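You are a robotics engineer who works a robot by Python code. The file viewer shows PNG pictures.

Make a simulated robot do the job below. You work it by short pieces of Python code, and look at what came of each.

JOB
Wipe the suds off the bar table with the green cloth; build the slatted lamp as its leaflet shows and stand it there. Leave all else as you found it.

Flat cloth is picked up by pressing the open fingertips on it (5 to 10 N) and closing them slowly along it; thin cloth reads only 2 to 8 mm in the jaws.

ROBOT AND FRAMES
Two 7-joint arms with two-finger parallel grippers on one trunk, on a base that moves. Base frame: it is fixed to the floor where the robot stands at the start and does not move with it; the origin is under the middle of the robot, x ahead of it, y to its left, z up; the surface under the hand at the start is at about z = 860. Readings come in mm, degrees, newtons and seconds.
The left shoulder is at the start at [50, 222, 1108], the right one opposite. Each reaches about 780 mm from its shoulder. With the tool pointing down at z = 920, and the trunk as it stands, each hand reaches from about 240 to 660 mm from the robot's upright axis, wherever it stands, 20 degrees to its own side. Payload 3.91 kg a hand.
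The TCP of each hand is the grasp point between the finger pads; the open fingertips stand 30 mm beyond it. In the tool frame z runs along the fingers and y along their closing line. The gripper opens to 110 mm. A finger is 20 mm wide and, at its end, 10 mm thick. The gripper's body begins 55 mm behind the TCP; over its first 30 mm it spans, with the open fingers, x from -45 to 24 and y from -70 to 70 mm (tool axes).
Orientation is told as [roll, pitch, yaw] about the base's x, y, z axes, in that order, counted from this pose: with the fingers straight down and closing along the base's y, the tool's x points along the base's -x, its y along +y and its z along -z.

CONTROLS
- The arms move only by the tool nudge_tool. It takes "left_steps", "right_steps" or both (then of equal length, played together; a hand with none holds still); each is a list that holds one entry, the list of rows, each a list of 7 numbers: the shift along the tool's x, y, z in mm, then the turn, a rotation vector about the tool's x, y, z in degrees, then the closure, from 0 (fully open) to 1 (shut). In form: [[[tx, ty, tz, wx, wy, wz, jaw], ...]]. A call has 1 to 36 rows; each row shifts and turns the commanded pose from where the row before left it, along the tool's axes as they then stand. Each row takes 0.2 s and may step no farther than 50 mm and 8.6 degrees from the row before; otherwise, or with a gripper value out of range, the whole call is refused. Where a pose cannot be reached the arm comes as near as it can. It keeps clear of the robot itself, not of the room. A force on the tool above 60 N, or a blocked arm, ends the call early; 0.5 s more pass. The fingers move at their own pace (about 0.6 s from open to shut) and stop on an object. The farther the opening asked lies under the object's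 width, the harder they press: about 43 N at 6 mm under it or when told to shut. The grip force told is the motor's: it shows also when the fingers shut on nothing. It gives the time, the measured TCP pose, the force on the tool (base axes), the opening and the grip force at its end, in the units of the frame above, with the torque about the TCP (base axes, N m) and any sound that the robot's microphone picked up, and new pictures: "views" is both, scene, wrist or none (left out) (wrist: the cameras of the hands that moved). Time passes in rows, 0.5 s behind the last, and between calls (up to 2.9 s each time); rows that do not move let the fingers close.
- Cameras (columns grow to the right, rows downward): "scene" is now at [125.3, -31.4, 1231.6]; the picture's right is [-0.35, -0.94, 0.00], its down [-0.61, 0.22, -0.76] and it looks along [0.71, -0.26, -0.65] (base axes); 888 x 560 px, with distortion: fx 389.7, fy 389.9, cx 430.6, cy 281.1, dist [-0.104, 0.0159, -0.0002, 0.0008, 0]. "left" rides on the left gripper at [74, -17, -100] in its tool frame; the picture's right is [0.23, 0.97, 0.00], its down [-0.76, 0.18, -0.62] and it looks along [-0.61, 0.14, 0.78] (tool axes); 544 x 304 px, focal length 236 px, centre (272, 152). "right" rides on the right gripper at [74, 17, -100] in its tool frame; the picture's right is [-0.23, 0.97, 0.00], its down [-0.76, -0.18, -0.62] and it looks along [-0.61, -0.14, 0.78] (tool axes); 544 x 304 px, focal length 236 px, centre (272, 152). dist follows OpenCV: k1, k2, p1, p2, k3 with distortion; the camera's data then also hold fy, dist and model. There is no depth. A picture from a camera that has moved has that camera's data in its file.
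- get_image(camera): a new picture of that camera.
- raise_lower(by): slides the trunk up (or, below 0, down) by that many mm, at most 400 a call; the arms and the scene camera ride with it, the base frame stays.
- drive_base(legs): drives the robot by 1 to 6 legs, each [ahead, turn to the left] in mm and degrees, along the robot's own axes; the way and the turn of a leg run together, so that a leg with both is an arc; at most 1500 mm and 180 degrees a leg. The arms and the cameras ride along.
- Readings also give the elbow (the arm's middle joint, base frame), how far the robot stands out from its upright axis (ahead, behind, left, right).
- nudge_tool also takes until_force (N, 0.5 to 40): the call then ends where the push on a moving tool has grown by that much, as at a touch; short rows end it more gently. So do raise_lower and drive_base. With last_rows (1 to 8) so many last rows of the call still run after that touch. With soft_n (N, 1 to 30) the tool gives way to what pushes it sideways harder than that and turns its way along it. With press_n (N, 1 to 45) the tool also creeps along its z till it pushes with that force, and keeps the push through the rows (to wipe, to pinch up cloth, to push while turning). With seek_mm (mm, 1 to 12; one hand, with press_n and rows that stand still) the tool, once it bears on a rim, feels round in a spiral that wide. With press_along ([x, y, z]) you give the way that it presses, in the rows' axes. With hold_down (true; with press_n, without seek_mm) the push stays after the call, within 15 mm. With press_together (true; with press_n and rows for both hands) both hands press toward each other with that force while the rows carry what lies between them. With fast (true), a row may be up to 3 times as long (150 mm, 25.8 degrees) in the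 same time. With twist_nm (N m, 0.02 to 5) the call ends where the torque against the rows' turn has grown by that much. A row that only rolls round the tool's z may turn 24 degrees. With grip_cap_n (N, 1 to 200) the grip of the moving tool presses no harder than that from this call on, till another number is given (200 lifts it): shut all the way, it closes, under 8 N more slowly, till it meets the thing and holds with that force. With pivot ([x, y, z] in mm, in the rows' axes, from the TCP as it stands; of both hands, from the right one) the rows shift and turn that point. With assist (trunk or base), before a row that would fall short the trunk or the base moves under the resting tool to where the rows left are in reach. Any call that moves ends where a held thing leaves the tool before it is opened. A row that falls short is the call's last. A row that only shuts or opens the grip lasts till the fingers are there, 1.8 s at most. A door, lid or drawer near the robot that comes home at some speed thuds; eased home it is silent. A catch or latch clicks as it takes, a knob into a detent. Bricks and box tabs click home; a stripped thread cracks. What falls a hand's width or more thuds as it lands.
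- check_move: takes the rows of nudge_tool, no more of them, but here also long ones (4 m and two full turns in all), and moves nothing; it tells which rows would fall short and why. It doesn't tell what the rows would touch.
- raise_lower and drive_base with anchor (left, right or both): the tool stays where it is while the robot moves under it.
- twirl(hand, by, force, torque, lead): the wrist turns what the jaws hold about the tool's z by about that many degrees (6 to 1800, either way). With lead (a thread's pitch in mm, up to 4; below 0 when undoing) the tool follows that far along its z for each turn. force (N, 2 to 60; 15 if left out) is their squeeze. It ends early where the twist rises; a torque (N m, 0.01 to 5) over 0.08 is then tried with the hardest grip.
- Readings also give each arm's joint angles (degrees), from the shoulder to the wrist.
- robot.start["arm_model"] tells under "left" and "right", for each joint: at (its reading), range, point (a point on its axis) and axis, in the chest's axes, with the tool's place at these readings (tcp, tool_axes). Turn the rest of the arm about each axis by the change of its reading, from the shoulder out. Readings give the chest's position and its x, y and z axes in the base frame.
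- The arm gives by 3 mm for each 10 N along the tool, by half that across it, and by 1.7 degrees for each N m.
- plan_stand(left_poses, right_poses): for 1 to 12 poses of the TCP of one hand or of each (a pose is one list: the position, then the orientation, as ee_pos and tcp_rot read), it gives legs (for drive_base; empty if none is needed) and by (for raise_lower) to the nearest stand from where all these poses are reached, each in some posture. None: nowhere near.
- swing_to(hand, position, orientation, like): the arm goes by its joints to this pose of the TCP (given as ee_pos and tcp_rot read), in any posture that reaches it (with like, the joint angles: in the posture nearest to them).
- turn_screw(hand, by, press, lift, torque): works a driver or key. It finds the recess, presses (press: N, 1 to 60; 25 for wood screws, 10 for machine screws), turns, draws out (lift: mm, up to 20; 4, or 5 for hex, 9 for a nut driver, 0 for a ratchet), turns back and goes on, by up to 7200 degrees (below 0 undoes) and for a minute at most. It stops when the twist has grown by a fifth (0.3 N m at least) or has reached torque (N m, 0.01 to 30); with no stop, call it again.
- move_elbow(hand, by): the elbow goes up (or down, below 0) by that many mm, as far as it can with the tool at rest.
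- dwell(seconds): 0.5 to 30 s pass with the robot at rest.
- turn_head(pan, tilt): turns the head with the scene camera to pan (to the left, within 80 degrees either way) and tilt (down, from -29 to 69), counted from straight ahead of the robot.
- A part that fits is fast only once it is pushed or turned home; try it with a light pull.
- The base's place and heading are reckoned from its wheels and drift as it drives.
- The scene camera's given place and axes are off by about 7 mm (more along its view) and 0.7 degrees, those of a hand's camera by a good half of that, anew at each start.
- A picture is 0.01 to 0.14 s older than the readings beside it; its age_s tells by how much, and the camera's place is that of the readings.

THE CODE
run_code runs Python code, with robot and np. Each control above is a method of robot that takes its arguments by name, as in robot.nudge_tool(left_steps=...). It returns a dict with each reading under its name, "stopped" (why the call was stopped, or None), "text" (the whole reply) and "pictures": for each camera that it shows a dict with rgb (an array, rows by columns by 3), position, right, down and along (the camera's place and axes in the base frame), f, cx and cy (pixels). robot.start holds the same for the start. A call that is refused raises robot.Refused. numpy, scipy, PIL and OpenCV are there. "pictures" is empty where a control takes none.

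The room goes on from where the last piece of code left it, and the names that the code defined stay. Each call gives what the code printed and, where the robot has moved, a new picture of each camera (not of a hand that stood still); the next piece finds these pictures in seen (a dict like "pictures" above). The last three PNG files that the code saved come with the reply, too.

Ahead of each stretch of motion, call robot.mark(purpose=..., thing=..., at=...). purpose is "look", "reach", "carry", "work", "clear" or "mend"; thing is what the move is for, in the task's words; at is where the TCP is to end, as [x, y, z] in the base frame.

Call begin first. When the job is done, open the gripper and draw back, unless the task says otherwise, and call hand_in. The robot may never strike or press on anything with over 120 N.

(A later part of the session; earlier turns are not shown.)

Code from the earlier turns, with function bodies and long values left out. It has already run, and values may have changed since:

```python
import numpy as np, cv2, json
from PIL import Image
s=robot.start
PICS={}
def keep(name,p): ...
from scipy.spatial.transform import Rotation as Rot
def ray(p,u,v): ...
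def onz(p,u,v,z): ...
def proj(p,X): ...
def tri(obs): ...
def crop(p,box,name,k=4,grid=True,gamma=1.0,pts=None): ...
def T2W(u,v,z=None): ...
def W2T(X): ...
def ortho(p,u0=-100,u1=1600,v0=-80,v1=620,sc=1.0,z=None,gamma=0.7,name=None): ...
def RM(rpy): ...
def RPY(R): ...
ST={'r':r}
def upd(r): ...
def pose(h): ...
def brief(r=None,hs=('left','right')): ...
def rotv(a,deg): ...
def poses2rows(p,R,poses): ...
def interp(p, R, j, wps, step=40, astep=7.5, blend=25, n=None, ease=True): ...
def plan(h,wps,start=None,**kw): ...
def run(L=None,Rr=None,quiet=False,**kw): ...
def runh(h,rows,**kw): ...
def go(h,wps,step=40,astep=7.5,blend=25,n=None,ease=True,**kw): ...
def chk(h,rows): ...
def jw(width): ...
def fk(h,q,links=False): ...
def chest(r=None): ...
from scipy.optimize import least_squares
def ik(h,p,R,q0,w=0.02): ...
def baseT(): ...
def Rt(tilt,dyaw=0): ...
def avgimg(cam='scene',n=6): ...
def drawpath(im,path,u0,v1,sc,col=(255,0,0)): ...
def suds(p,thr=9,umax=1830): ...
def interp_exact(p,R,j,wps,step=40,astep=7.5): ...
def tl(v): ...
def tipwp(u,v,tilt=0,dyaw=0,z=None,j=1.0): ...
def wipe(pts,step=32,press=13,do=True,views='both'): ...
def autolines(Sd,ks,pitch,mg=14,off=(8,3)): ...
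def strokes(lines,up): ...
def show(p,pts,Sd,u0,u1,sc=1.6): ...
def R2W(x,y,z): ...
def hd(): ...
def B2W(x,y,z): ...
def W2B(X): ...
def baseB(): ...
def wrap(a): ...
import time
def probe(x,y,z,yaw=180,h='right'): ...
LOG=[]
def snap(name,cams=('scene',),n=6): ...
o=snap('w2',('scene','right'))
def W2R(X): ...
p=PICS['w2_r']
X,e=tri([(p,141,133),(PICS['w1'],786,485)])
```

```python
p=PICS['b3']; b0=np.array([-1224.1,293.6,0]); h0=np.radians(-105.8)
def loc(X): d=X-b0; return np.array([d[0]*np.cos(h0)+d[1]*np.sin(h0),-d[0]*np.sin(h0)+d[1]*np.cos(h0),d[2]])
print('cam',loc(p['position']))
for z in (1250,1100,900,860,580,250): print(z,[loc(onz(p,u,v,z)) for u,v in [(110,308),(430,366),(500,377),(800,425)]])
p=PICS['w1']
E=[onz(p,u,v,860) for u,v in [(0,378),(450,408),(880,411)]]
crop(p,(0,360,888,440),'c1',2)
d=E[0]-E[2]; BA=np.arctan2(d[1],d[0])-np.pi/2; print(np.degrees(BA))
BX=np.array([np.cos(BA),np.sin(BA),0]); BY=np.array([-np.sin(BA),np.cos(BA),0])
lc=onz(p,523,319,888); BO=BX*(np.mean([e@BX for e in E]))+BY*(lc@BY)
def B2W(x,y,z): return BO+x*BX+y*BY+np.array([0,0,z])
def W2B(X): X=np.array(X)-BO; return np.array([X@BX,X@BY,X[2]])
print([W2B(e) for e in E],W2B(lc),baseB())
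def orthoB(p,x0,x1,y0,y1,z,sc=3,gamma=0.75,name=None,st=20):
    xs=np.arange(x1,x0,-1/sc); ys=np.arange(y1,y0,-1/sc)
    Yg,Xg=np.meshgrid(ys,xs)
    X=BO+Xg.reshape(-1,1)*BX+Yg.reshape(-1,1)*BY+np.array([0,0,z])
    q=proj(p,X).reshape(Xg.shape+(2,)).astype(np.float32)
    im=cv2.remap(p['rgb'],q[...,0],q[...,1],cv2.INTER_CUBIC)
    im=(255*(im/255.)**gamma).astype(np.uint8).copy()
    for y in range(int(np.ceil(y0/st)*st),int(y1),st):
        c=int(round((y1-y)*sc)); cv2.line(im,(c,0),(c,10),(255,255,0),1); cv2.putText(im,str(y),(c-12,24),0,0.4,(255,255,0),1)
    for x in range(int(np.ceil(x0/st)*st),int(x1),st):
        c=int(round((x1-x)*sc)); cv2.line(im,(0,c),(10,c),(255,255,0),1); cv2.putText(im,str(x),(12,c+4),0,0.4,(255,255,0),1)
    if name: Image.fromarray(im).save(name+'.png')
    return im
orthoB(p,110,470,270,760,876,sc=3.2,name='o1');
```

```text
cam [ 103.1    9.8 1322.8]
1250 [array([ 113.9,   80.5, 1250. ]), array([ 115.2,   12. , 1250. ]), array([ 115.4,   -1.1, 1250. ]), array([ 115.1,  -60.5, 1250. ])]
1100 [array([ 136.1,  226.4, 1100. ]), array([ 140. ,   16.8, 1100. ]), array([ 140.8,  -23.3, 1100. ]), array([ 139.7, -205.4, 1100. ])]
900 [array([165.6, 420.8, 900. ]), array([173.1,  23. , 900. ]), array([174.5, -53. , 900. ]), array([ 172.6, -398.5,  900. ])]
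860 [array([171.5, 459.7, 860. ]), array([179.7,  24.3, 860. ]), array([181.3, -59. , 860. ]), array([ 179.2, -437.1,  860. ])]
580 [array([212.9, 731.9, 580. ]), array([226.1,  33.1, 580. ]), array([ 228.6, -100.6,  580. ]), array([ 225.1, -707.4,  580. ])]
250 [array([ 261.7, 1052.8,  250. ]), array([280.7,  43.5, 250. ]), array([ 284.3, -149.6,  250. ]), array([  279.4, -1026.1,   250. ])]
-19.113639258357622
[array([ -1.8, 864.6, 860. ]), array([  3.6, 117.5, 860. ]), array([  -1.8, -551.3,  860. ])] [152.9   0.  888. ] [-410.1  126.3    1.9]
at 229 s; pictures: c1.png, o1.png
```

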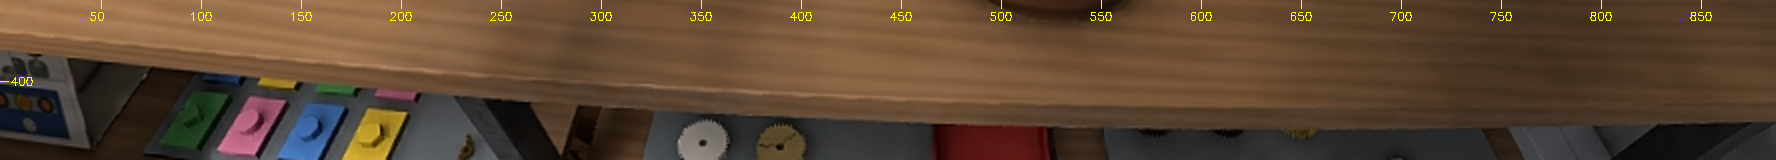

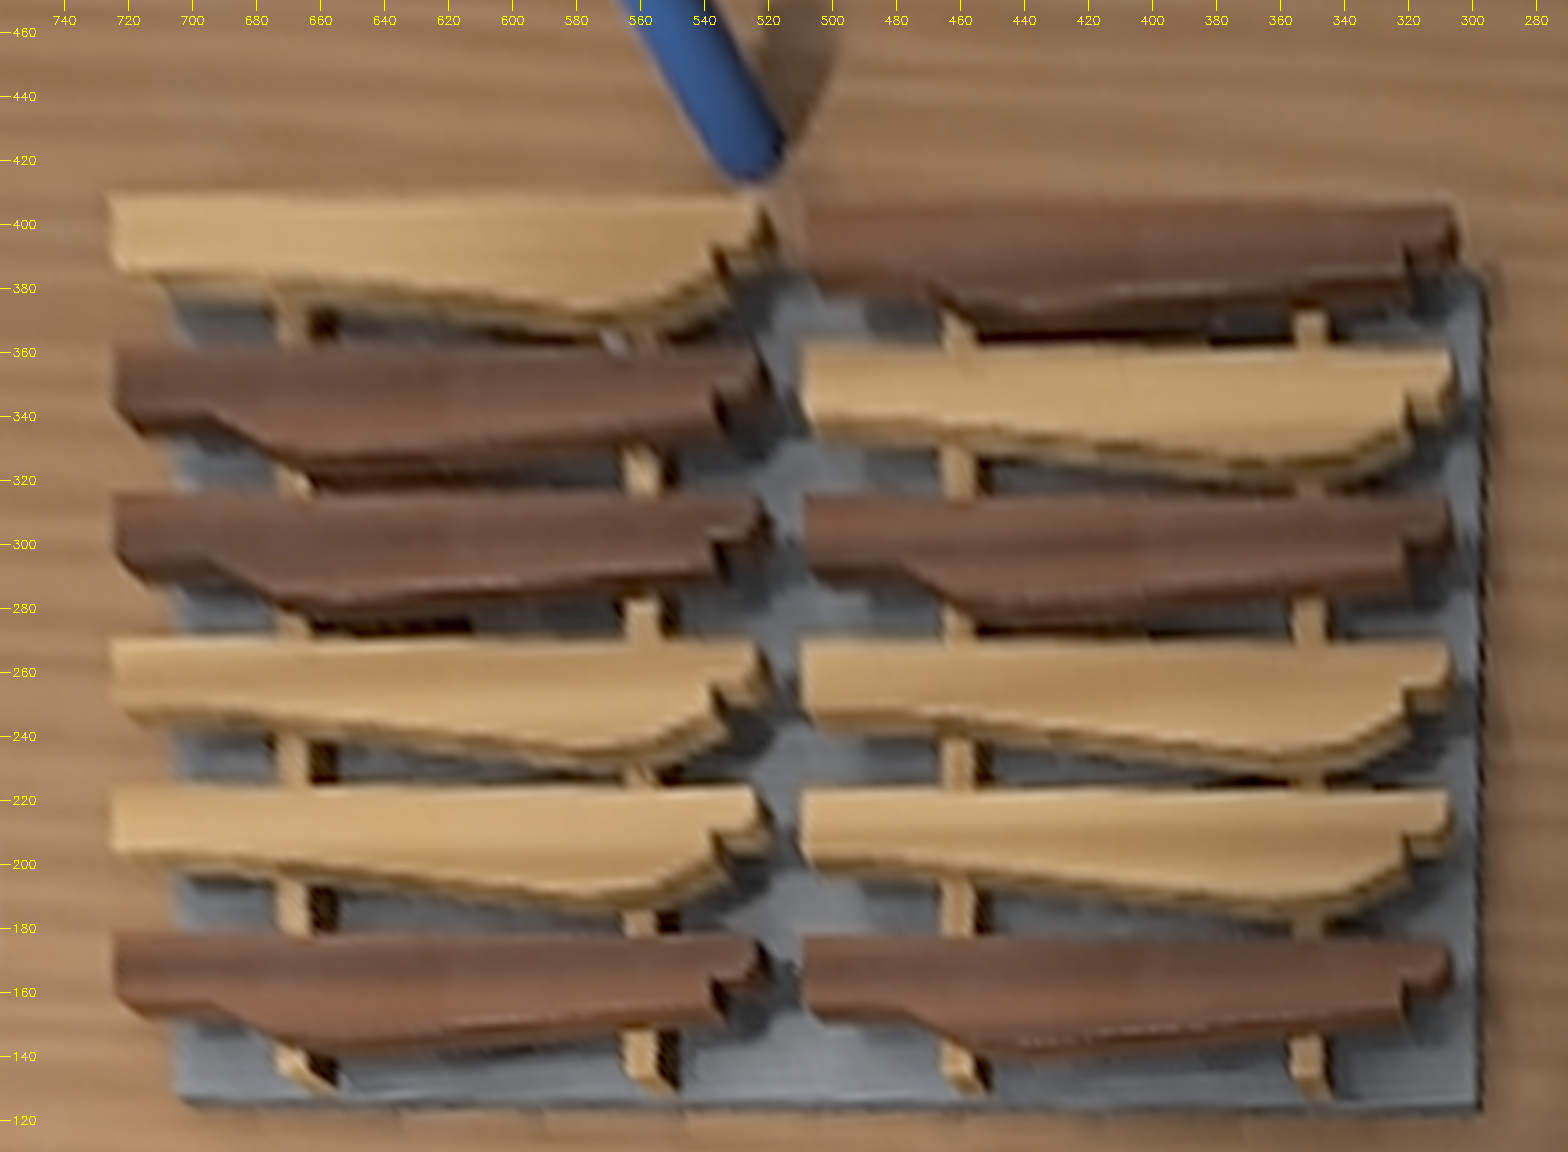

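```python
def circ(c,rad,z,n=90,a0=0,a1=360):
    a=np.radians(np.linspace(a0,a1,n)); return np.stack([c[0]+rad*np.cos(a),c[1]+rad*np.sin(a),np.full(n,z)],1)
def fitcircle(p,uvs,z):
    P=np.array([onz(p,u,v,z)[:2] for u,v in uvs])
    f=lambda x: np.hypot(P[:,0]-x[0],P[:,1]-x[1])-x[2]
    so=least_squares(f,[*P.mean(0),20]); return so.x,np.abs(so.fun).max()
p=PICS['w1']
def c2p(box,k): return lambda X,Y:(box[0]+X/k-0.5,box[1]+Y/k-0.5)
f=c2p((370,210),6)
top=[f(*q) for q in [(606,640),(700,475),(870,421),(1100,490),(1200,580),(1243,700),(1180,830),(950,895),(760,840),(650,750)]]
bot=[f(*q) for q in [(960,957),(800,925),(700,850),(1120,920),(1210,835)]]
for z in (880,885,890,895):
    x,e=fitcircle(p,top,z); rr=[np.hypot(*(onz(p,*q,861)[:2]-x[:2])) for q in bot]
    print(z,W2B([x[0],x[1],z]),round(x[2],1),round(e,2),np.array(rr))
stem=[f(*q) for q in [(890,470),(945,431),(1023,480),(965,521),(910,505),(1000,445)]]
for z in (930,940,950,960): x,e=fitcircle(p,stem,z); print('stem',z,W2B([x[0],x[1],z]),round(x[2],1),round(e,2))
ringo=[f(*q) for q in [(198,205),(425,73),(658,215),(430,350),(270,112),(590,115),(590,310),(260,300)]]
ringi=[f(*q) for q in [(247,210),(425,99),(611,215),(430,321)]]
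for z in (868,872): 
    x,e=fitcircle(p,ringo,z); x2,e2=fitcircle(p,ringi,z); print('ring',z,W2B([x[0],x[1],z]),round(x[2],1),round(e,2),W2B([x2[0],x2[1],z]),x2[2], np.hypot(*(onz(p,*f(430,377),860)[:2]-x[:2])))
a=orthoB(p,50,260,-130,130,888,sc=5,name='o1')
crop(p,(640,190,760,320),'c1',7,gamma=0.8);
```

```text
880 [167.5  -3.3 880. ] 88.6 2.41 [93.9 93.7 88.7 92.6 91.2]
885 [162.8  -1.9 885. ] 87.7 2.39 [89.2 88.9 84.4 89.2 89.8]
890 [158.1  -0.5 890. ] 86.8 2.36 [84.5 84.  80.2 86.  88.6]
895 [153.4   0.9 895. ] 85.8 2.34 [79.9 79.1 76.1 82.9 87.7]
stem 930 [180.8  -6.6 930. ] 18.1 0.59
stem 940 [169.9  -3.3 940. ] 17.7 0.58
stem 950 [159.  -0. 950.] 17.2 0.56
stem 960 [148.2   3.2 960. ] 16.8 0.55
ring 868 [382.6 138.8 868. ] 80.6 0.95 [381.2 138.8 868. ] 64.54287368046457 85.75303186181974
ring 872 [377.1 138.7 872. ] 80.0 0.95 [375.7 138.7 872. ] 64.01459151408197 80.31011377566608
at 229 s; pictures: o1.png, c1.png
```

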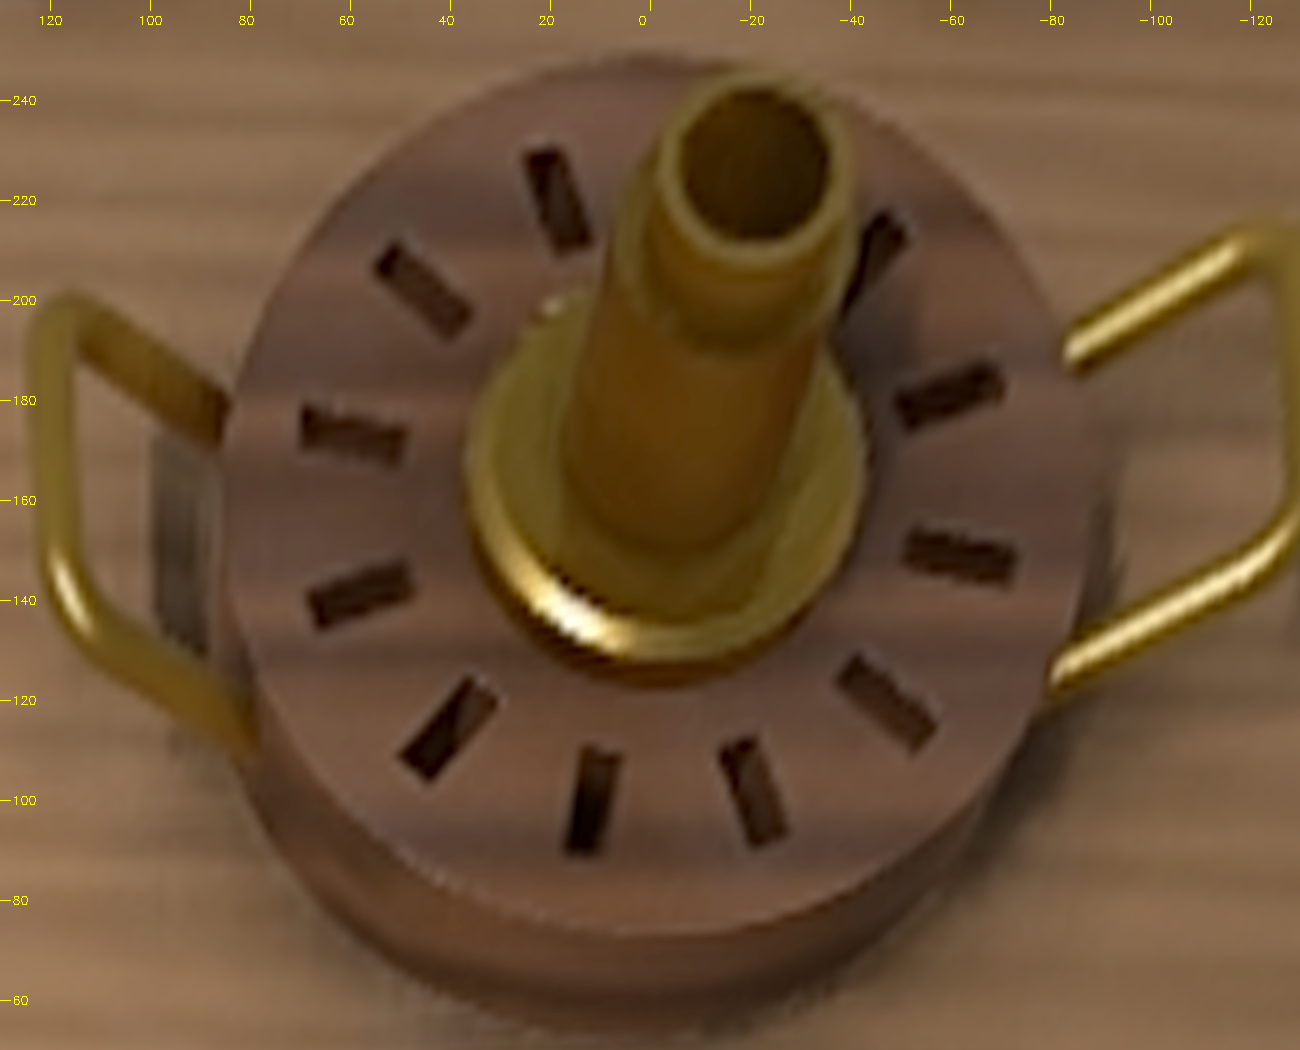

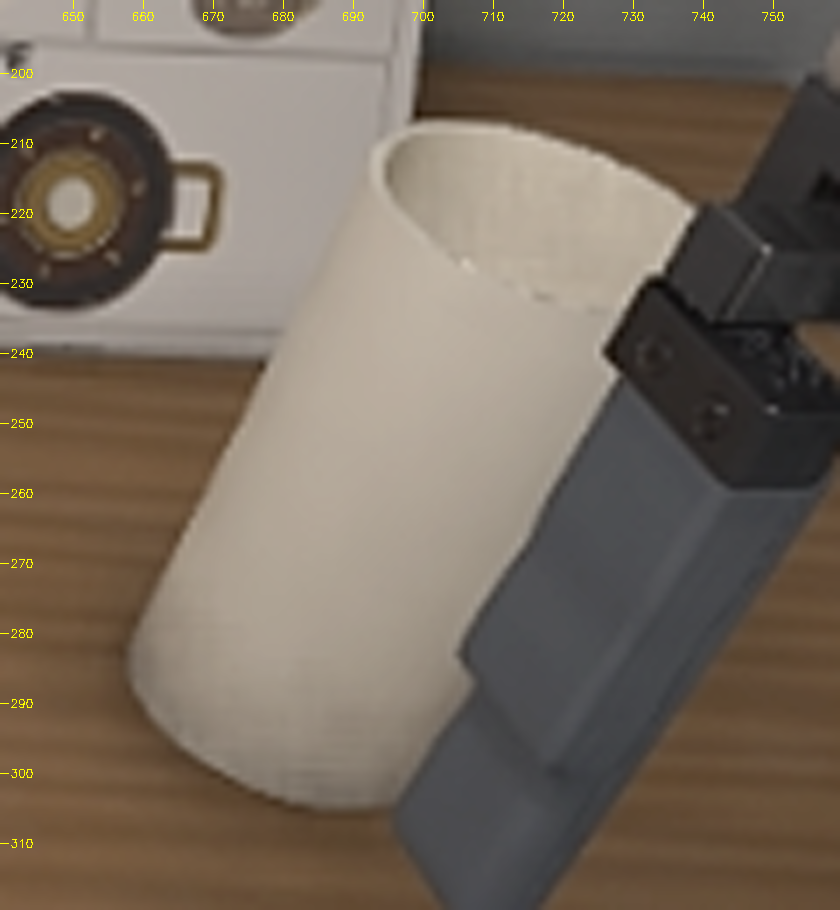

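```python
b=baseB(); tgt=np.array([-202,236]); 
def s_curve(b,tgt,hend=0):
    def end(x):
        P=np.array(b[:2],float);h=np.radians(b[2])
        for L,a in ((x[0],x[1]),(x[0],hend-b[2]-x[1])):
            a=np.radians(a); ch=L*np.sinc(a/2/np.pi); P=P+ch*np.array([np.cos(h+a/2),np.sin(h+a/2)]); h+=a
        return P-tgt
    x=least_squares(end,[100,10]).x
    return [[float(x[0]),float(x[1])],[float(x[0]),float(hend-b[2]-x[1])]]
legs=s_curve(b,tgt); print(legs)
robot.mark(purpose='reach',thing='battery',at=B2W(440,540,920).tolist())
r=upd(robot.drive_base(legs=legs)); brief(); print(baseB(),r['stands out'])
r=upd(robot.turn_head(pan=0,tilt=48))
o=snap('w3',('scene','left','right'),n=10); crop(o['scene'],(0,0,888,560),'c1',2);
```

```text
[[122.04249163406034, 52.74313057704473], [122.04249163406034, -54.65676983540235]]
t 237.5 stopped stopped in leg 2: the robot was blocked (the scanner: something stands in the base's way); the commanded pose is now the measured one base [240.8, 98.4, 15.8] chest z 1235.0
  left [481.0, 501.2, 1187.7] [0.1, 0.7, 15.4] F [0.4, 0.3, 0.3] M [0.0, -0.01, 0.0] w 110.1 0.1 q [-11.5, 118.6, 25.7, 117.0, -59.3, 88.2, -144.6] el [206.7, 586.1, 1379.5]
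  right [641.0, -54.0, 1142.4] [-0.2, 21.6, 15.3] F [0.5, 0.7, 0.5] M [0.02, -0.03, 0.0] w 110.1 0.1 q [-37.0, 135.7, 36.6, 108.2, -44.4, 87.9, -141.0] el [542.9, -257.4, 1398.7]
  >> stops so far: 1
  >> stopped in leg 2: the robot was blocked (the scanner: something stands in the base's way); the commanded pose is now the measured one
[-277.7  218.    34.9] [472.0, 293.0, 553.0, 496.0]
at 239 s; pictures: scene, right, left, c1.png
```

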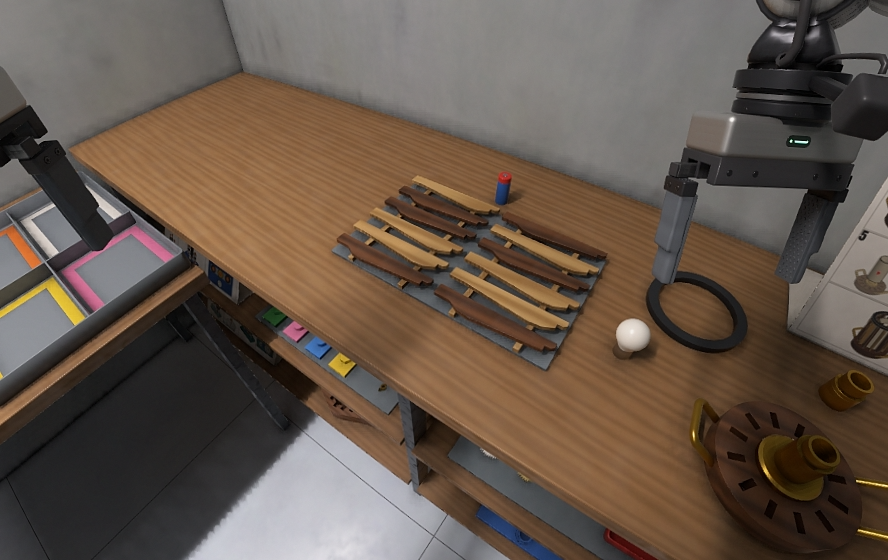

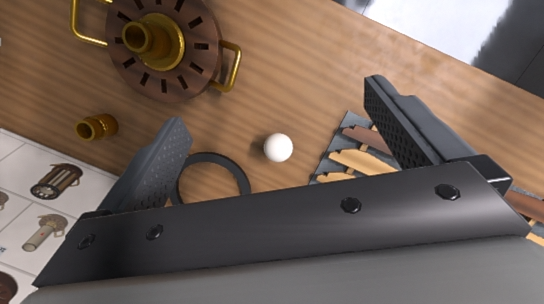

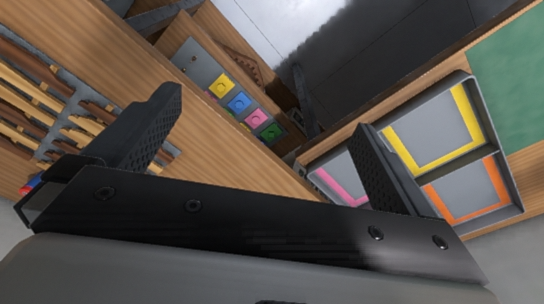

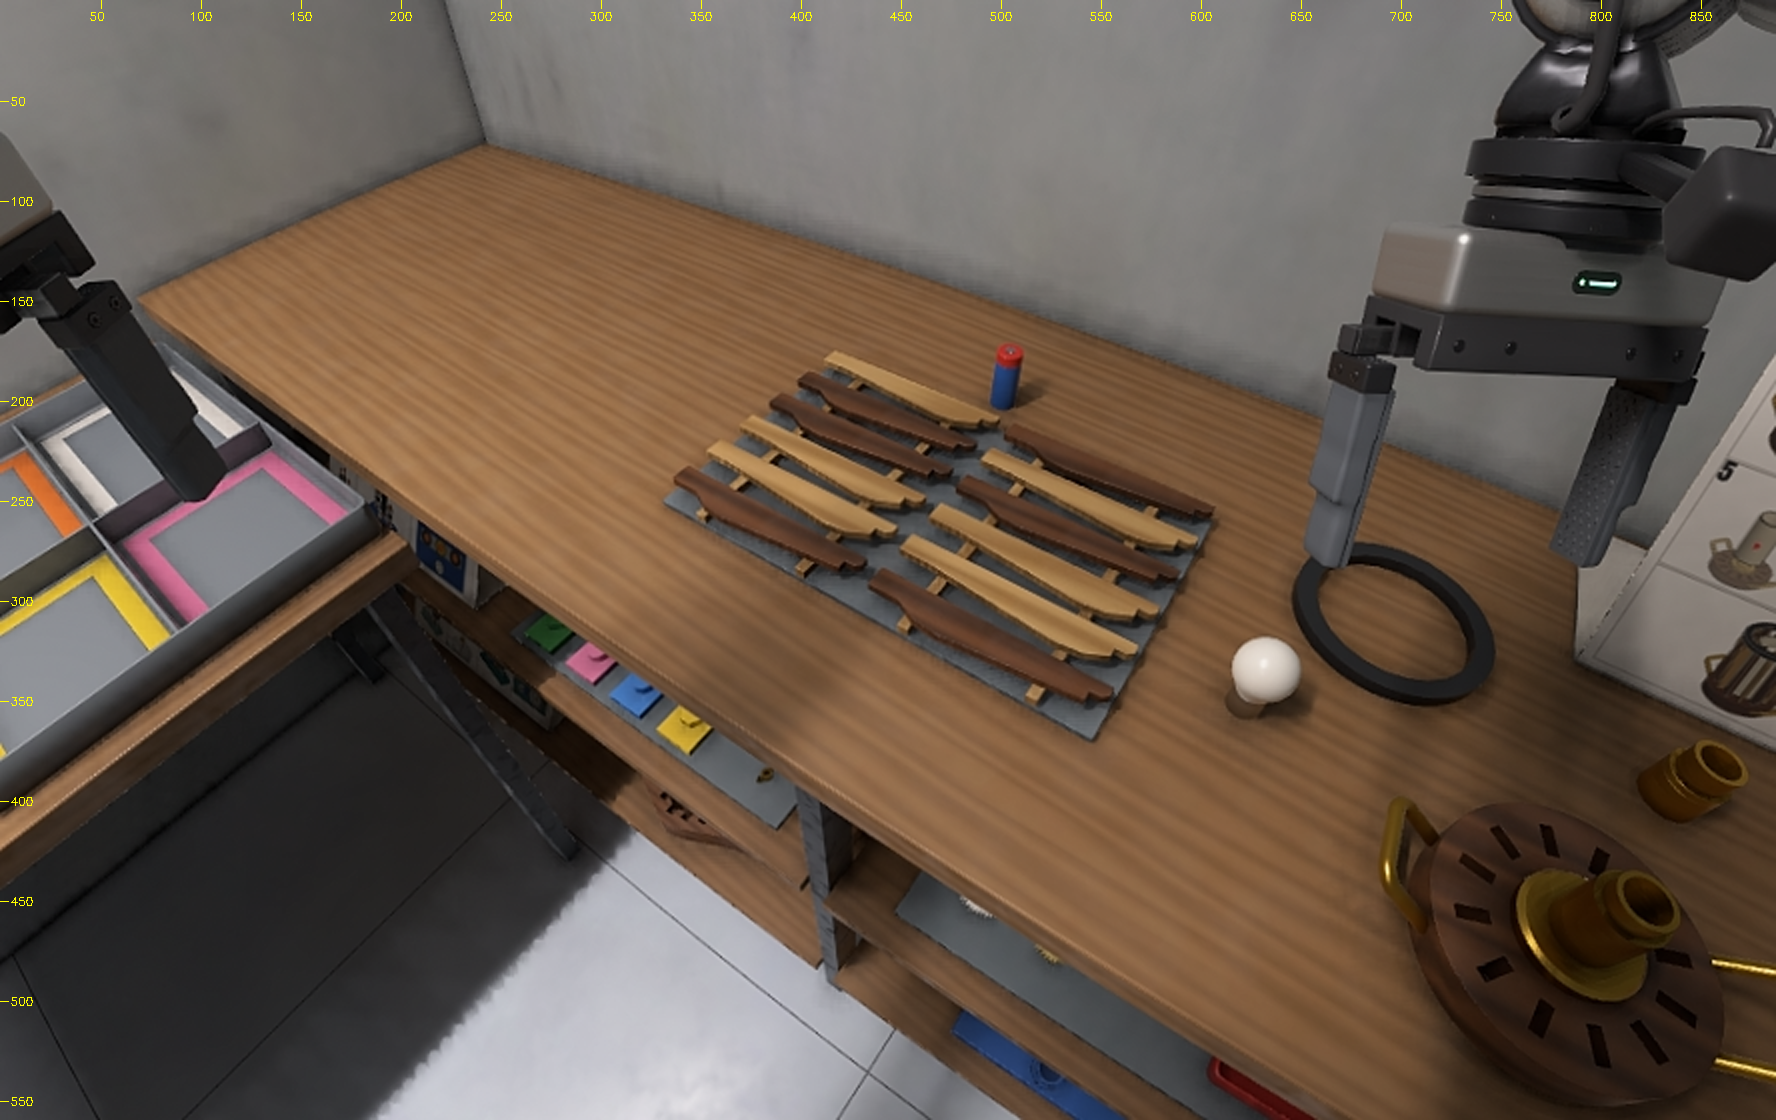

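```python
b=baseB()
r=upd(robot.drive_base(legs=[[0,float(-b[2])],[70,0]])); brief(); print(baseB(),r['stands out'])
o=snap('w4',('scene','left','right'),n=10)
```

```text
t 242.5 stopped stopped in leg 2: the robot was blocked (the scanner: something stands in the base's way); the commanded pose is now the measured one base [241.8, 94.3, -19.6] chest z 1235.0
  left [670.4, 290.3, 1186.6] [0.2, 0.6, -19.7] F [0.6, 0.0, -0.2] M [-0.02, 0.0, -0.01] w 110.1 0.1 q [-11.6, 118.6, 25.7, 117.0, -59.4, 88.2, -144.6] el [492.1, 514.2, 1377.7]
  right [484.2, -256.8, 1142.5] [-0.1, 21.5, -19.8] F [0.5, -0.2, -0.7] M [0.0, 0.02, -0.02] w 110.1 0.0 q [-37.1, 135.7, 36.6, 108.1, -44.4, 87.9, -141.1] el [285.9, -364.1, 1405.0]
  >> stops so far: 2
  >> stopped in leg 2: the robot was blocked (the scanner: something stands in the base's way); the commanded pose is now the measured one
[-275.4  214.4   -0.5] [472.0, 293.0, 553.0, 496.0]
at 243 s; pictures: scene, right, left
```

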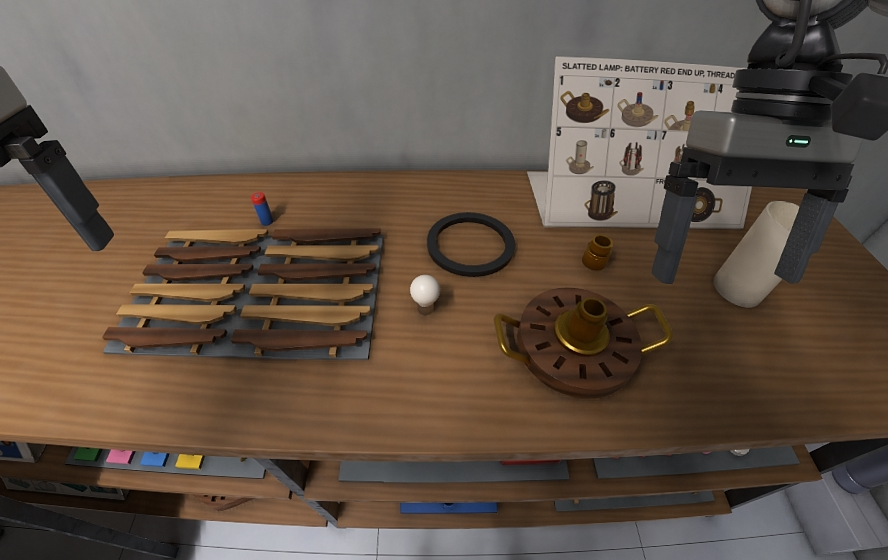

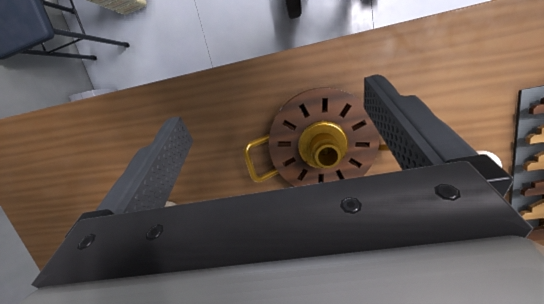

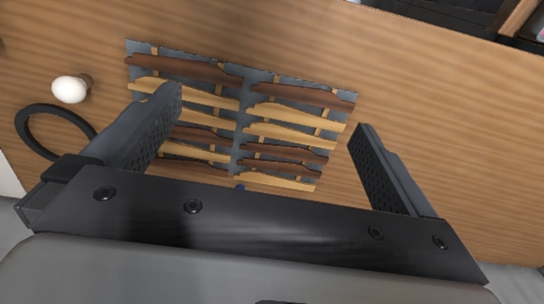

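```python
def toolpose(p,h): r=p['r']; return np.array(r[h+'_ee_pos'],float),RM(r[h+'_tcp_rot'])
def fingerpts(h,p,w=None):
    t,R=toolpose(p,h); w=w or p['r'][h+'_grip_width']; out=[]
    for sg in (-1,1):
        for x in (-10,10):
            for z in np.arange(30,-51,-10): out.append(t+R@[x,sg*w/2,z])
            out.append(t+R@[x,sg*(w/2+10),30])
    return np.array(out)
pl,pr,ps=PICS['w4_l'],PICS['w4_r'],PICS['w4_s']
a=np.hstack([crop(pl,(110,70,200,190),None,8,gamma=0.55,pts=proj(pl,fingerpts('left',pl))),crop(pl,(335,105,425,225),None,8,gamma=0.55,pts=proj(pl,fingerpts('left',pl)))])
Image.fromarray(a).save('c1.png')
a=np.hstack([crop(pr,(115,105,205,225),None,8,gamma=0.55,pts=proj(pr,fingerpts('right',pr))),crop(pr,(350,65,440,185),None,8,gamma=0.55,pts=proj(pr,fingerpts('right',pr)))])
Image.fromarray(a).save('c2.png')
a=np.hstack([crop(ps,(30,160,130,300),None,6,gamma=0.55,pts=proj(ps,fingerpts('left',ps))),crop(ps,(640,160,840,300),None,6,gamma=0.55,pts=proj(ps,fingerpts('right',ps)))])
Image.fromarray(a).save('c3.png')
for p,h in ((pl,'left'),(pr,'right')):
    t,R=toolpose(p,h); print(R.T@(p['position']-t),(R.T@np.array([p['right'],p['down'],p['along']]).T).T.round(4).tolist())
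```

```text
[ 73.2 -19.7 -99.9] [[0.2281, 0.9736, 0.0015], [-0.7609, 0.1791, -0.6238], [-0.6076, 0.1411, 0.7816]]
[  73.7   15.2 -100.2] [[-0.2271, 0.9739, 0.0013], [-0.7634, -0.1773, -0.621], [-0.6046, -0.1419, 0.7838]]
at 243 s; pictures: c1.png, c2.png, c3.png
```

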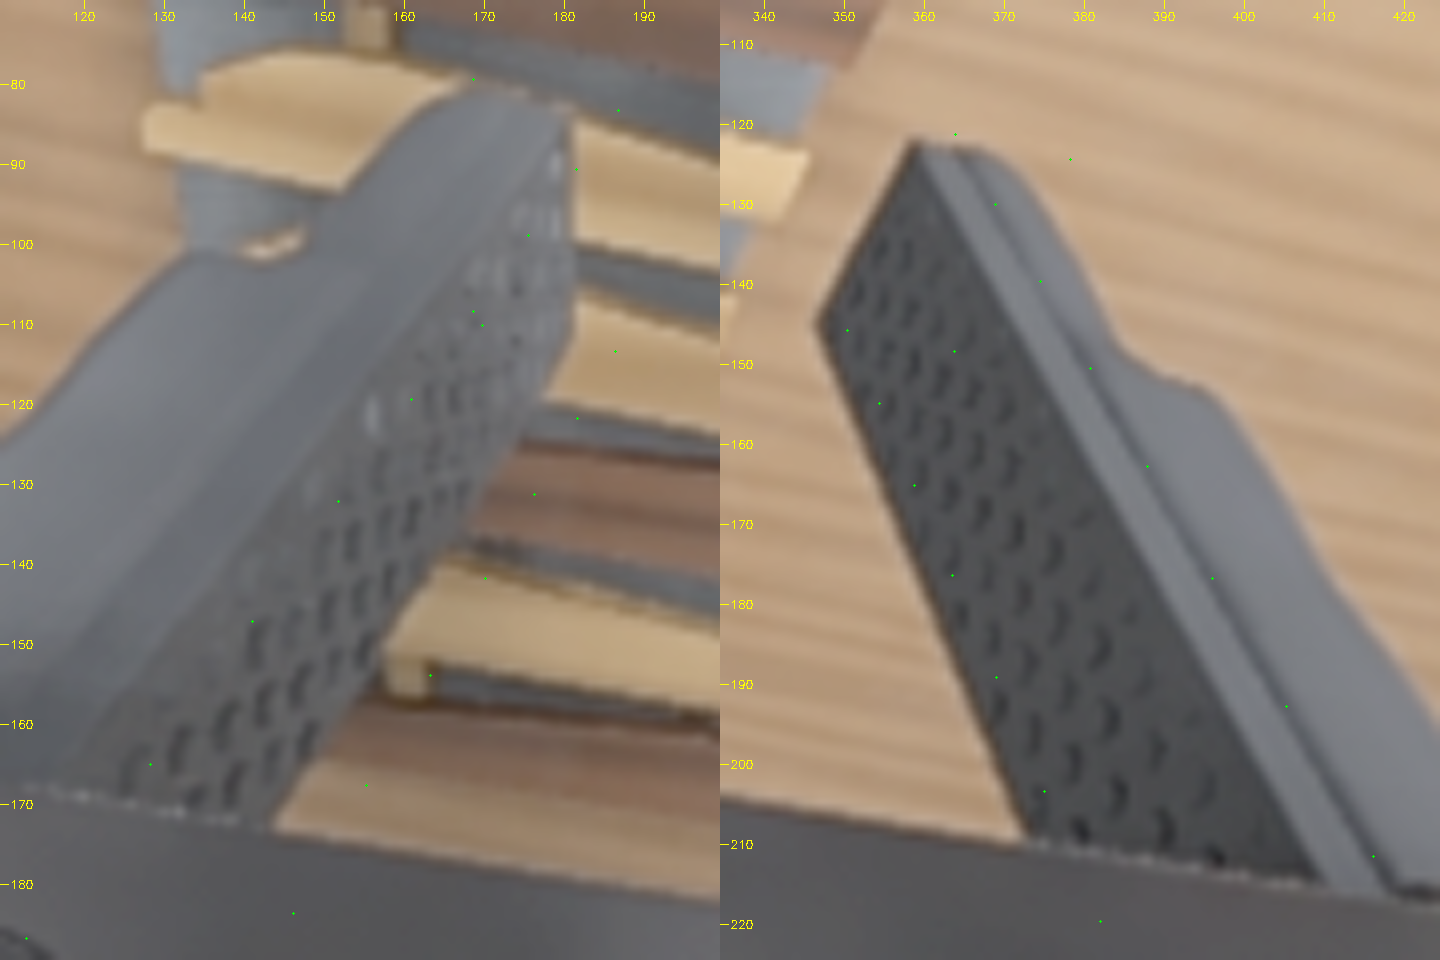

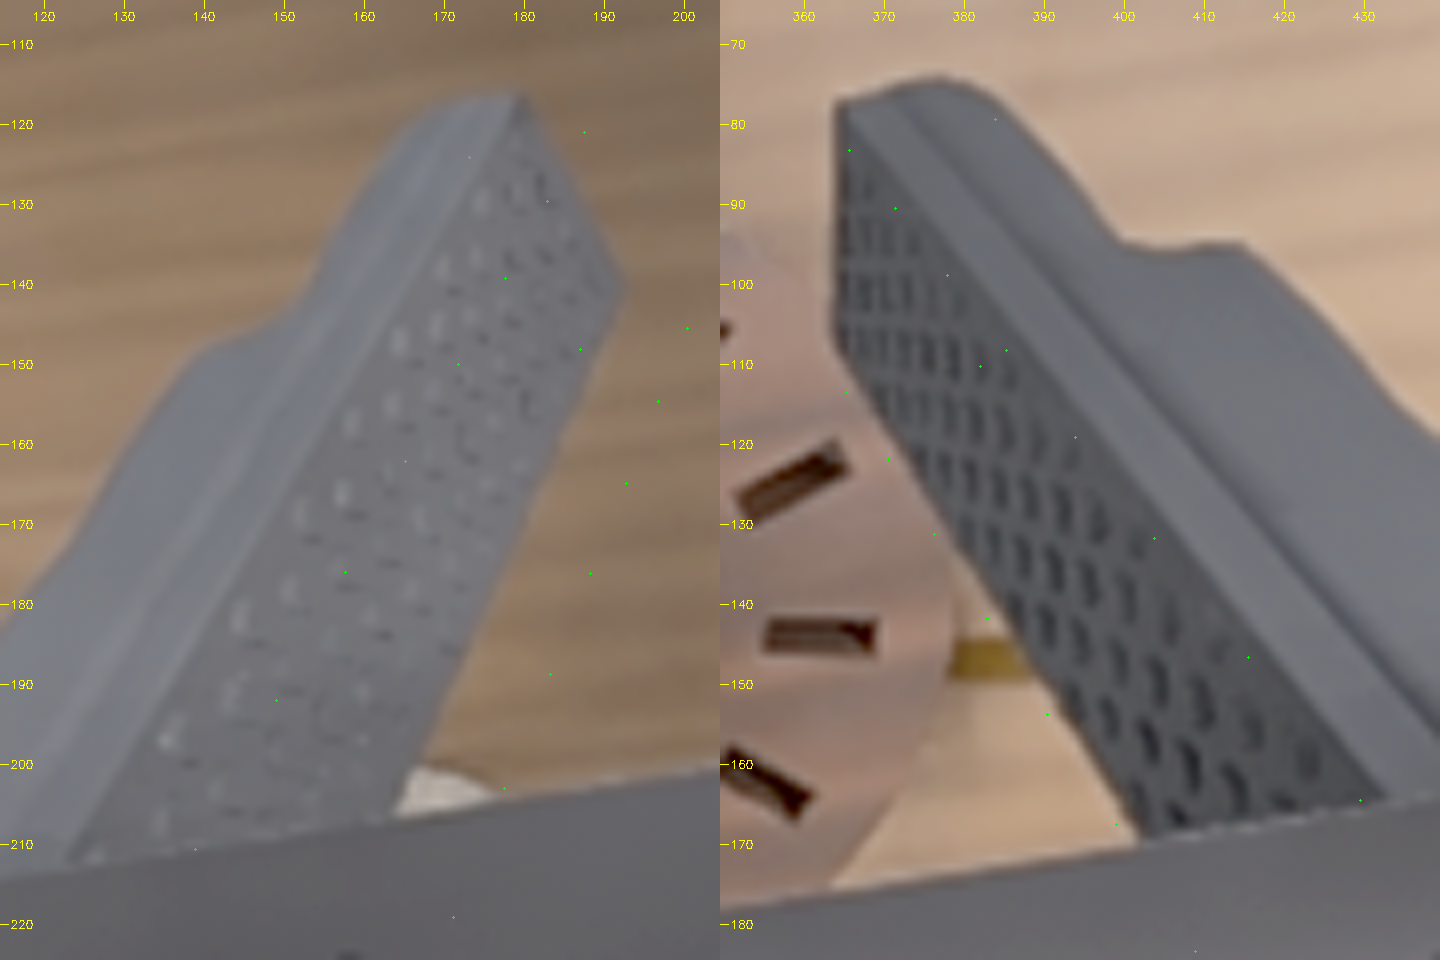

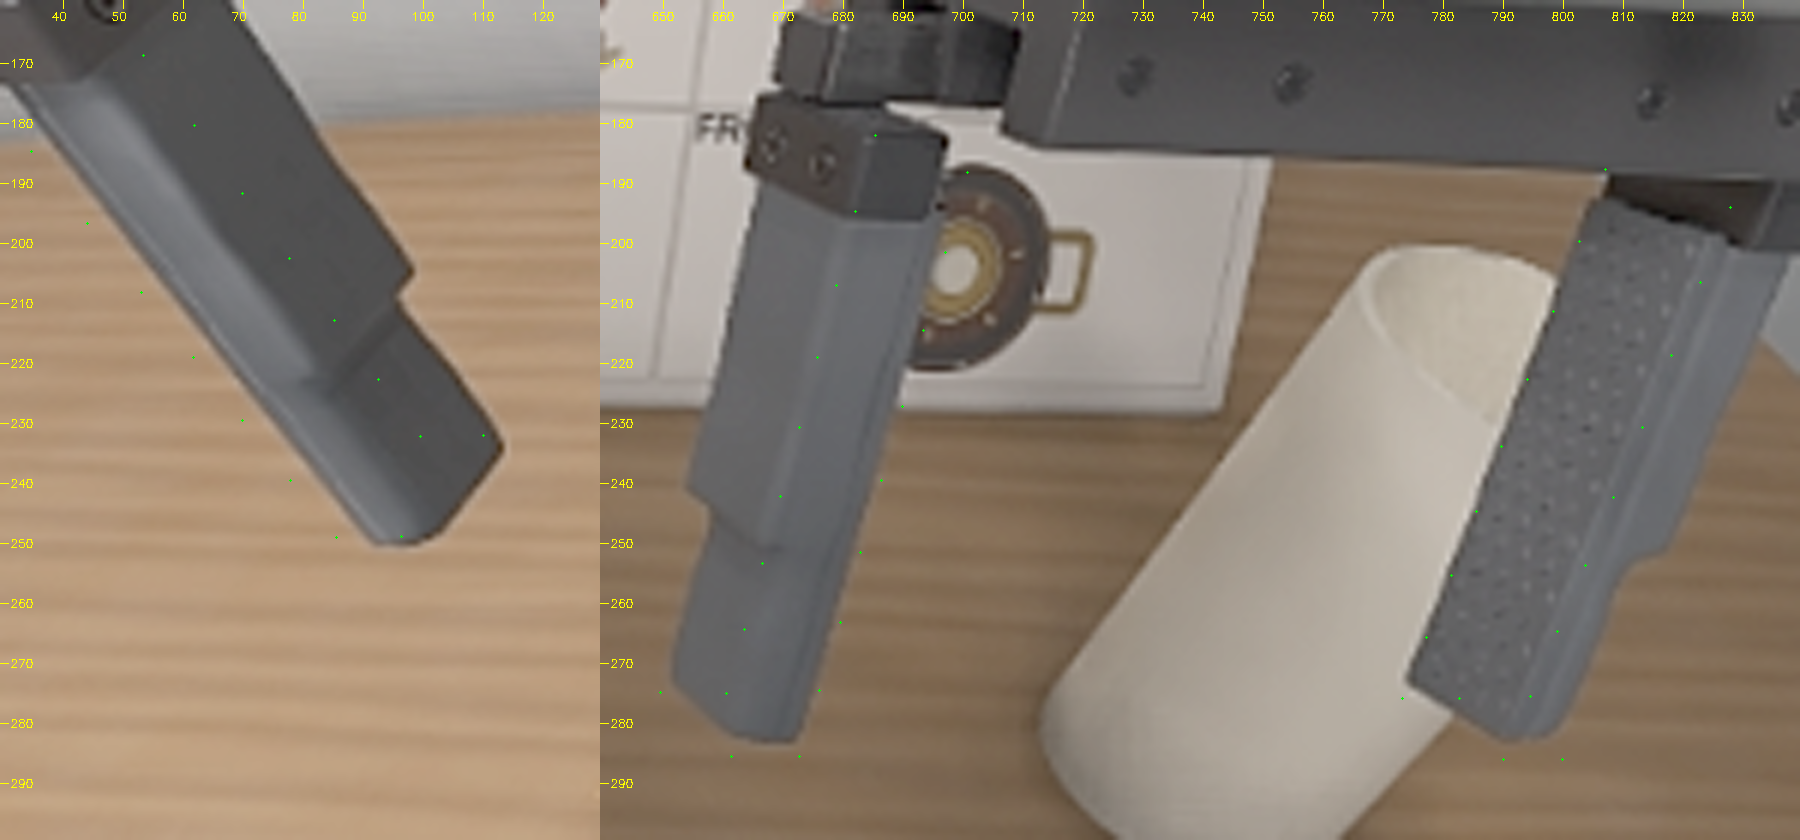

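```python
g=robot.get_image(camera='left'); print(g.keys() if hasattr(g,'keys') else type(g))
for i in range(4):
    g=robot.get_image(camera='left'); q=g['pictures']['left'] if 'pictures' in g else g
    print(q['position'],np.round(q['along'],4).tolist(),g.get('left_ee_pos'),g.get('left_tcp_rot'),g.get('time'))
for i in range(2):
    r=upd(robot.dwell(seconds=0.5)); print(r['left_ee_pos'],r['left_tcp_rot'],r['right_ee_pos'],r['right_tcp_rot'],r['robot x, y, heading'])
    for h in ('left','right'):
        g=robot.get_image(camera=h); q=g['pictures'][h] if 'pictures' in g else g
        t,R=pose(h); print(h,R.T@(q['position']-t),(R.T@np.array([q['right'],q['down'],q['along']]).T).T.round(4).tolist())
for k,h in (('l0','left'),('r0','right')):
    q=PICS[k]; t,R=np.array(s[h+'_ee_pos']),RM(s[h+'_tcp_rot']); print(h,R.T@(q['position']-t),(R.T@np.array([q['right'],q['down'],q['along']]).T).T.round(4).tolist())
```

```text
dict_keys(['stopped', 'text', 'taken', 'pictures'])
[ 595.7  295.8 1287.2] [0.6128, -0.0666, -0.7874] None None None
[ 595.7  295.8 1287.2] [0.6128, -0.0666, -0.7874] None None None
[ 595.7  295.8 1287.2] [0.6128, -0.0666, -0.7874] None None None
[ 595.7  295.8 1287.2] [0.6128, -0.0666, -0.7874] None None None
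[670.4, 290.3, 1186.6] [0.2, 0.6, -19.7] [484.2, -256.8, 1142.5] [-0.1, 21.6, -19.8] [241.8, 94.3, -19.6]
left [ 73.2 -19.7 -99.9] [[0.2281, 0.9736, 0.0015], [-0.7609, 0.1791, -0.6238], [-0.6076, 0.1411, 0.7816]]
right [  73.9   15.3 -100. ] [[-0.2271, 0.974, 0.0009], [-0.7624, -0.1772, -0.6224], [-0.6059, -0.1419, 0.7827]]
[670.4, 290.3, 1186.6] [0.2, 0.6, -19.7] [484.2, -256.8, 1142.6] [-0.2, 21.5, -19.8] [241.8, 94.3, -19.6]
left [ 73.2 -19.7 -99.9] [[0.2281, 0.9736, 0.0015], [-0.7608, 0.1792, -0.6238], [-0.6076, 0.141, 0.7816]]
right [  73.7   15.1 -100.1] [[-0.227, 0.974, -0.0004], [-0.7635, -0.1782, -0.6207], [-0.6046, -0.1407, 0.7839]]
left [ 73.8 -18.9 -99.1] [[0.2277, 0.9737, 0.0008], [-0.7613, 0.1786, -0.6234], [-0.607, 0.1413, 0.7819]]
right [  74.2   17.  -101.3] [[-0.2278, 0.9737, 0.0011], [-0.7614, -0.1774, -0.6235], [-0.6069, -0.1428, 0.7819]]
at 244 s; pictures: scene
```

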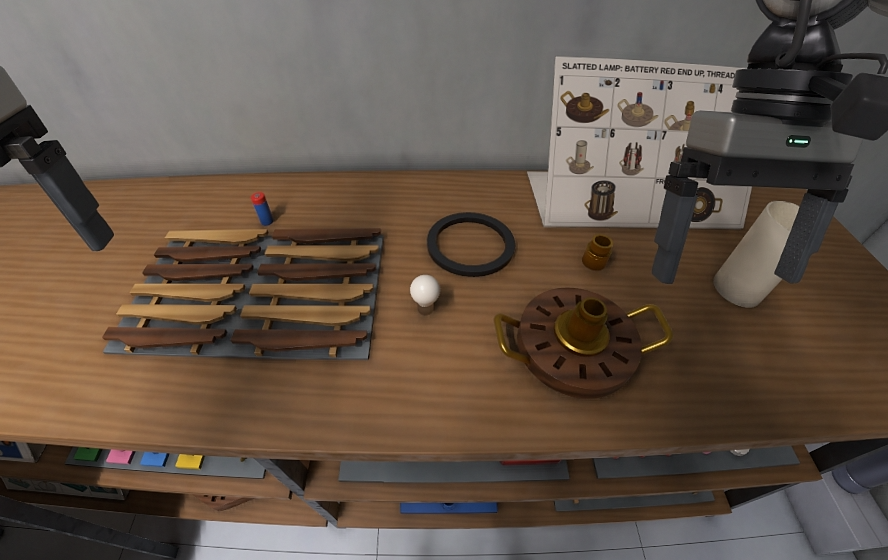

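```python
from scipy.ndimage import map_coordinates, gaussian_filter
def camR(p): return np.array([p['right'],p['down'],p['along']],float).T
def orth(M): U,_,Vt=np.linalg.svd(M); return U@Vt
NOM={'left':(np.array([74.,-17.3,-100]),orth(np.array([[0.2278,0.9737,0],[-0.7615,0.1782,-0.6232],[-0.6068,0.142,0.782]]).T)),
     'right':(np.array([74.,17.3,-100]),orth(np.array([[-0.2278,0.9737,0],[-0.7615,-0.1782,-0.6232],[-0.6068,-0.142,0.782]]).T))}
CAL={'scene':np.zeros(6),'left':np.zeros(6),'right':np.zeros(6)}
def rv(w): return Rot.from_rotvec(np.radians(w)).as_matrix()
def fused(p):
    h=p['cam']; t,R=toolpose(p,h); Rc=orth(camR(p))@NOM[h][1].T; R2=orth(R+Rc)
    return 0.5*(t+np.array(p['position'])-R2@NOM[h][0]),R2
def mk(p,pos,Rc):
    q={k:p[k] for k in ('f','cx','cy','fy','dist','rgb','cam','r') if k in p}
    q.update(position=pos,right=Rc[:,0],down=Rc[:,1],along=Rc[:,2]); return q
def toolcam(h,cal=None):
    cal=CAL[h] if cal is None else cal
    return NOM[h][0]+NOM[h][1]@cal[:3],NOM[h][1]@rv(cal[3:])
def cor(p,cal=None,d=None,tp=None):
    c=p['cam']; cal=CAL[c] if cal is None else cal
    if c=='scene':
        Rc=orth(camR(p)); pos=np.array(p['position'])+Rc@cal[:3]; Rc=Rc@rv(cal[3:])
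        if d is not None: pos=pos+d[:3]; Rc=rv(d[3:])@Rc
    else:
        t,R=tp or p.setdefault('_f',None) or fused(p)
        if tp is None: p['_f']=(t,R)
        if d is not None: t=t+d[:3]; R=rv(d[3:])@R
        a,A=toolcam(c,cal); pos=t+R@a; Rc=R@A
    return mk(p,pos,Rc)
def chan(p,w=(0.4,0.4,0.2),sg=0.5):
    g=np.log(p['rgb'].astype(np.float32)+12)@np.array(w,np.float32)
    return gaussian_filter(g,sg) if sg else g
def edges(cam,G,P,N,sign,search=3.0,minG=0.03):
    # P points, N 3D outward normals; sign +1: brighter outside, -1: darker outside, 0: either
    q=proj(cam,P); T=np.cross(N,P-cam['position']) if False else None
    return q
def measure(cam,G,P,T,N,sign,search=3.0,minG=0.03,mask=None):
    q=proj(cam,P); t=proj(cam,P+0.2*T)-q; t/=np.linalg.norm(t,axis=1,keepdims=True)+1e-12
    n=np.stack([-t[:,1],t[:,0]],1); o=proj(cam,P+0.2*N)-q; n*=np.where((n*o).sum(1)<0,-1,1)[:,None]
    ss=np.arange(-search-1,search+1.01,0.25)
    prof=0
    for a in (-0.7,0,0.7):
        X=q[:,None,:]+ss[None,:,None]*n[:,None,:]+a*t[:,None,:]
        prof=prof+map_coordinates(G,[X[...,1],X[...,0]],order=3,mode='nearest',prefilter=False)/3
    d=(prof[:,4:]-prof[:,:-4]); s2=ss[2:-2]
    sign=np.broadcast_to(sign,(len(P),))[:,None]
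    d=np.where(sign==0,np.abs(d),d*sign)
    k=np.argmax(d[:,1:-1]*np.exp(-0.5*(s2[1:-1]/(1.5*search))**2),1)+1; i=np.arange(len(P))
    a,b,c=d[i,k-1],d[i,k],d[i,k+1]; den=a-2*b+c
    off=np.where(den<-1e-9,0.5*(a-c)/np.where(den<-1e-9,den,-1),0).clip(-1,1)
    sm=s2[k]+off*0.25; m=q+sm[:,None]*n
    H,W=G.shape
    ok=(b>minG)&(np.abs(sm)<search)&(m[:,0]>2)&(m[:,0]<W-3)&(m[:,1]>2)&(m[:,1]<H-3)&(((P-cam['position'])@cam['along'])>10)
    if mask is not None: ok&=~mask[np.clip(m[:,1].round().astype(int),0,H-1),np.clip(m[:,0].round().astype(int),0,W-1)]
    return m,n,ok,b
def seg(a,b,n,nrm,lo=0.15,hi=0.85):
    a=np.array(a,float);b=np.array(b,float);s_=np.linspace(lo,hi,n)[:,None]; t=(b-a)/np.linalg.norm(b-a)
    return a+s_*(b-a),np.tile(t,(n,1)),np.tile(np.array(nrm,float),(n,1))
def cat(L): return tuple(np.vstack([x[i] for x in L]) for i in range(3))
def slots(cx,cy,z,ph,r1,r2,w,ks=range(12)):
    L=[];c=np.array([cx,cy,z])
    for k in ks:
        a=np.radians(ph+30*k);u=np.array([np.cos(a),np.sin(a),0]);v=np.array([-u[1],u[0],0])
        L+=[seg(c+r1*u+w/2*v,c+r2*u+w/2*v,5,v),seg(c+r1*u-w/2*v,c+r2*u-w/2*v,5,-v),seg(c+r1*u-w/2*v,c+r1*u+w/2*v,2,-u,.35,.65),seg(c+r2*u-w/2*v,c+r2*u+w/2*v,2,u,.35,.65)]
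    return cat(L)
def ring3(cx,cy,z,rad,n=36,a0=0,a1=360):
    a=np.radians(np.linspace(a0,a1,n,endpoint=False));N=np.stack([np.cos(a),np.sin(a),0*a],1)
    return np.array([cx,cy,z])+rad*N,np.stack([-N[:,1],N[:,0],0*a],1),N
for k in ('w3_r','w4_r','w3_s','w4_s'): pass
c0=B2W(158.5,-0.5,889); ph0=np.degrees(BA)+19
ims=[]
for k,box in (('w4_r',(235,75,395,195)),('w3_r',(80,0,240,120)),('w4_s',(500,285,660,405)),('w3_s',(710,400,870,520))):
    p=PICS[k]; ims.append(crop(p,box,None,5,gamma=0.7,pts=proj(cor(p),slots(c0[0],c0[1],889,ph0,51,72,7.5)[0])))
Image.fromarray(np.vstack([np.hstack(ims[:2]),np.hstack(ims[2:])])).save('c1.png')
```

```text
at 244 s; pictures: c1.png
```

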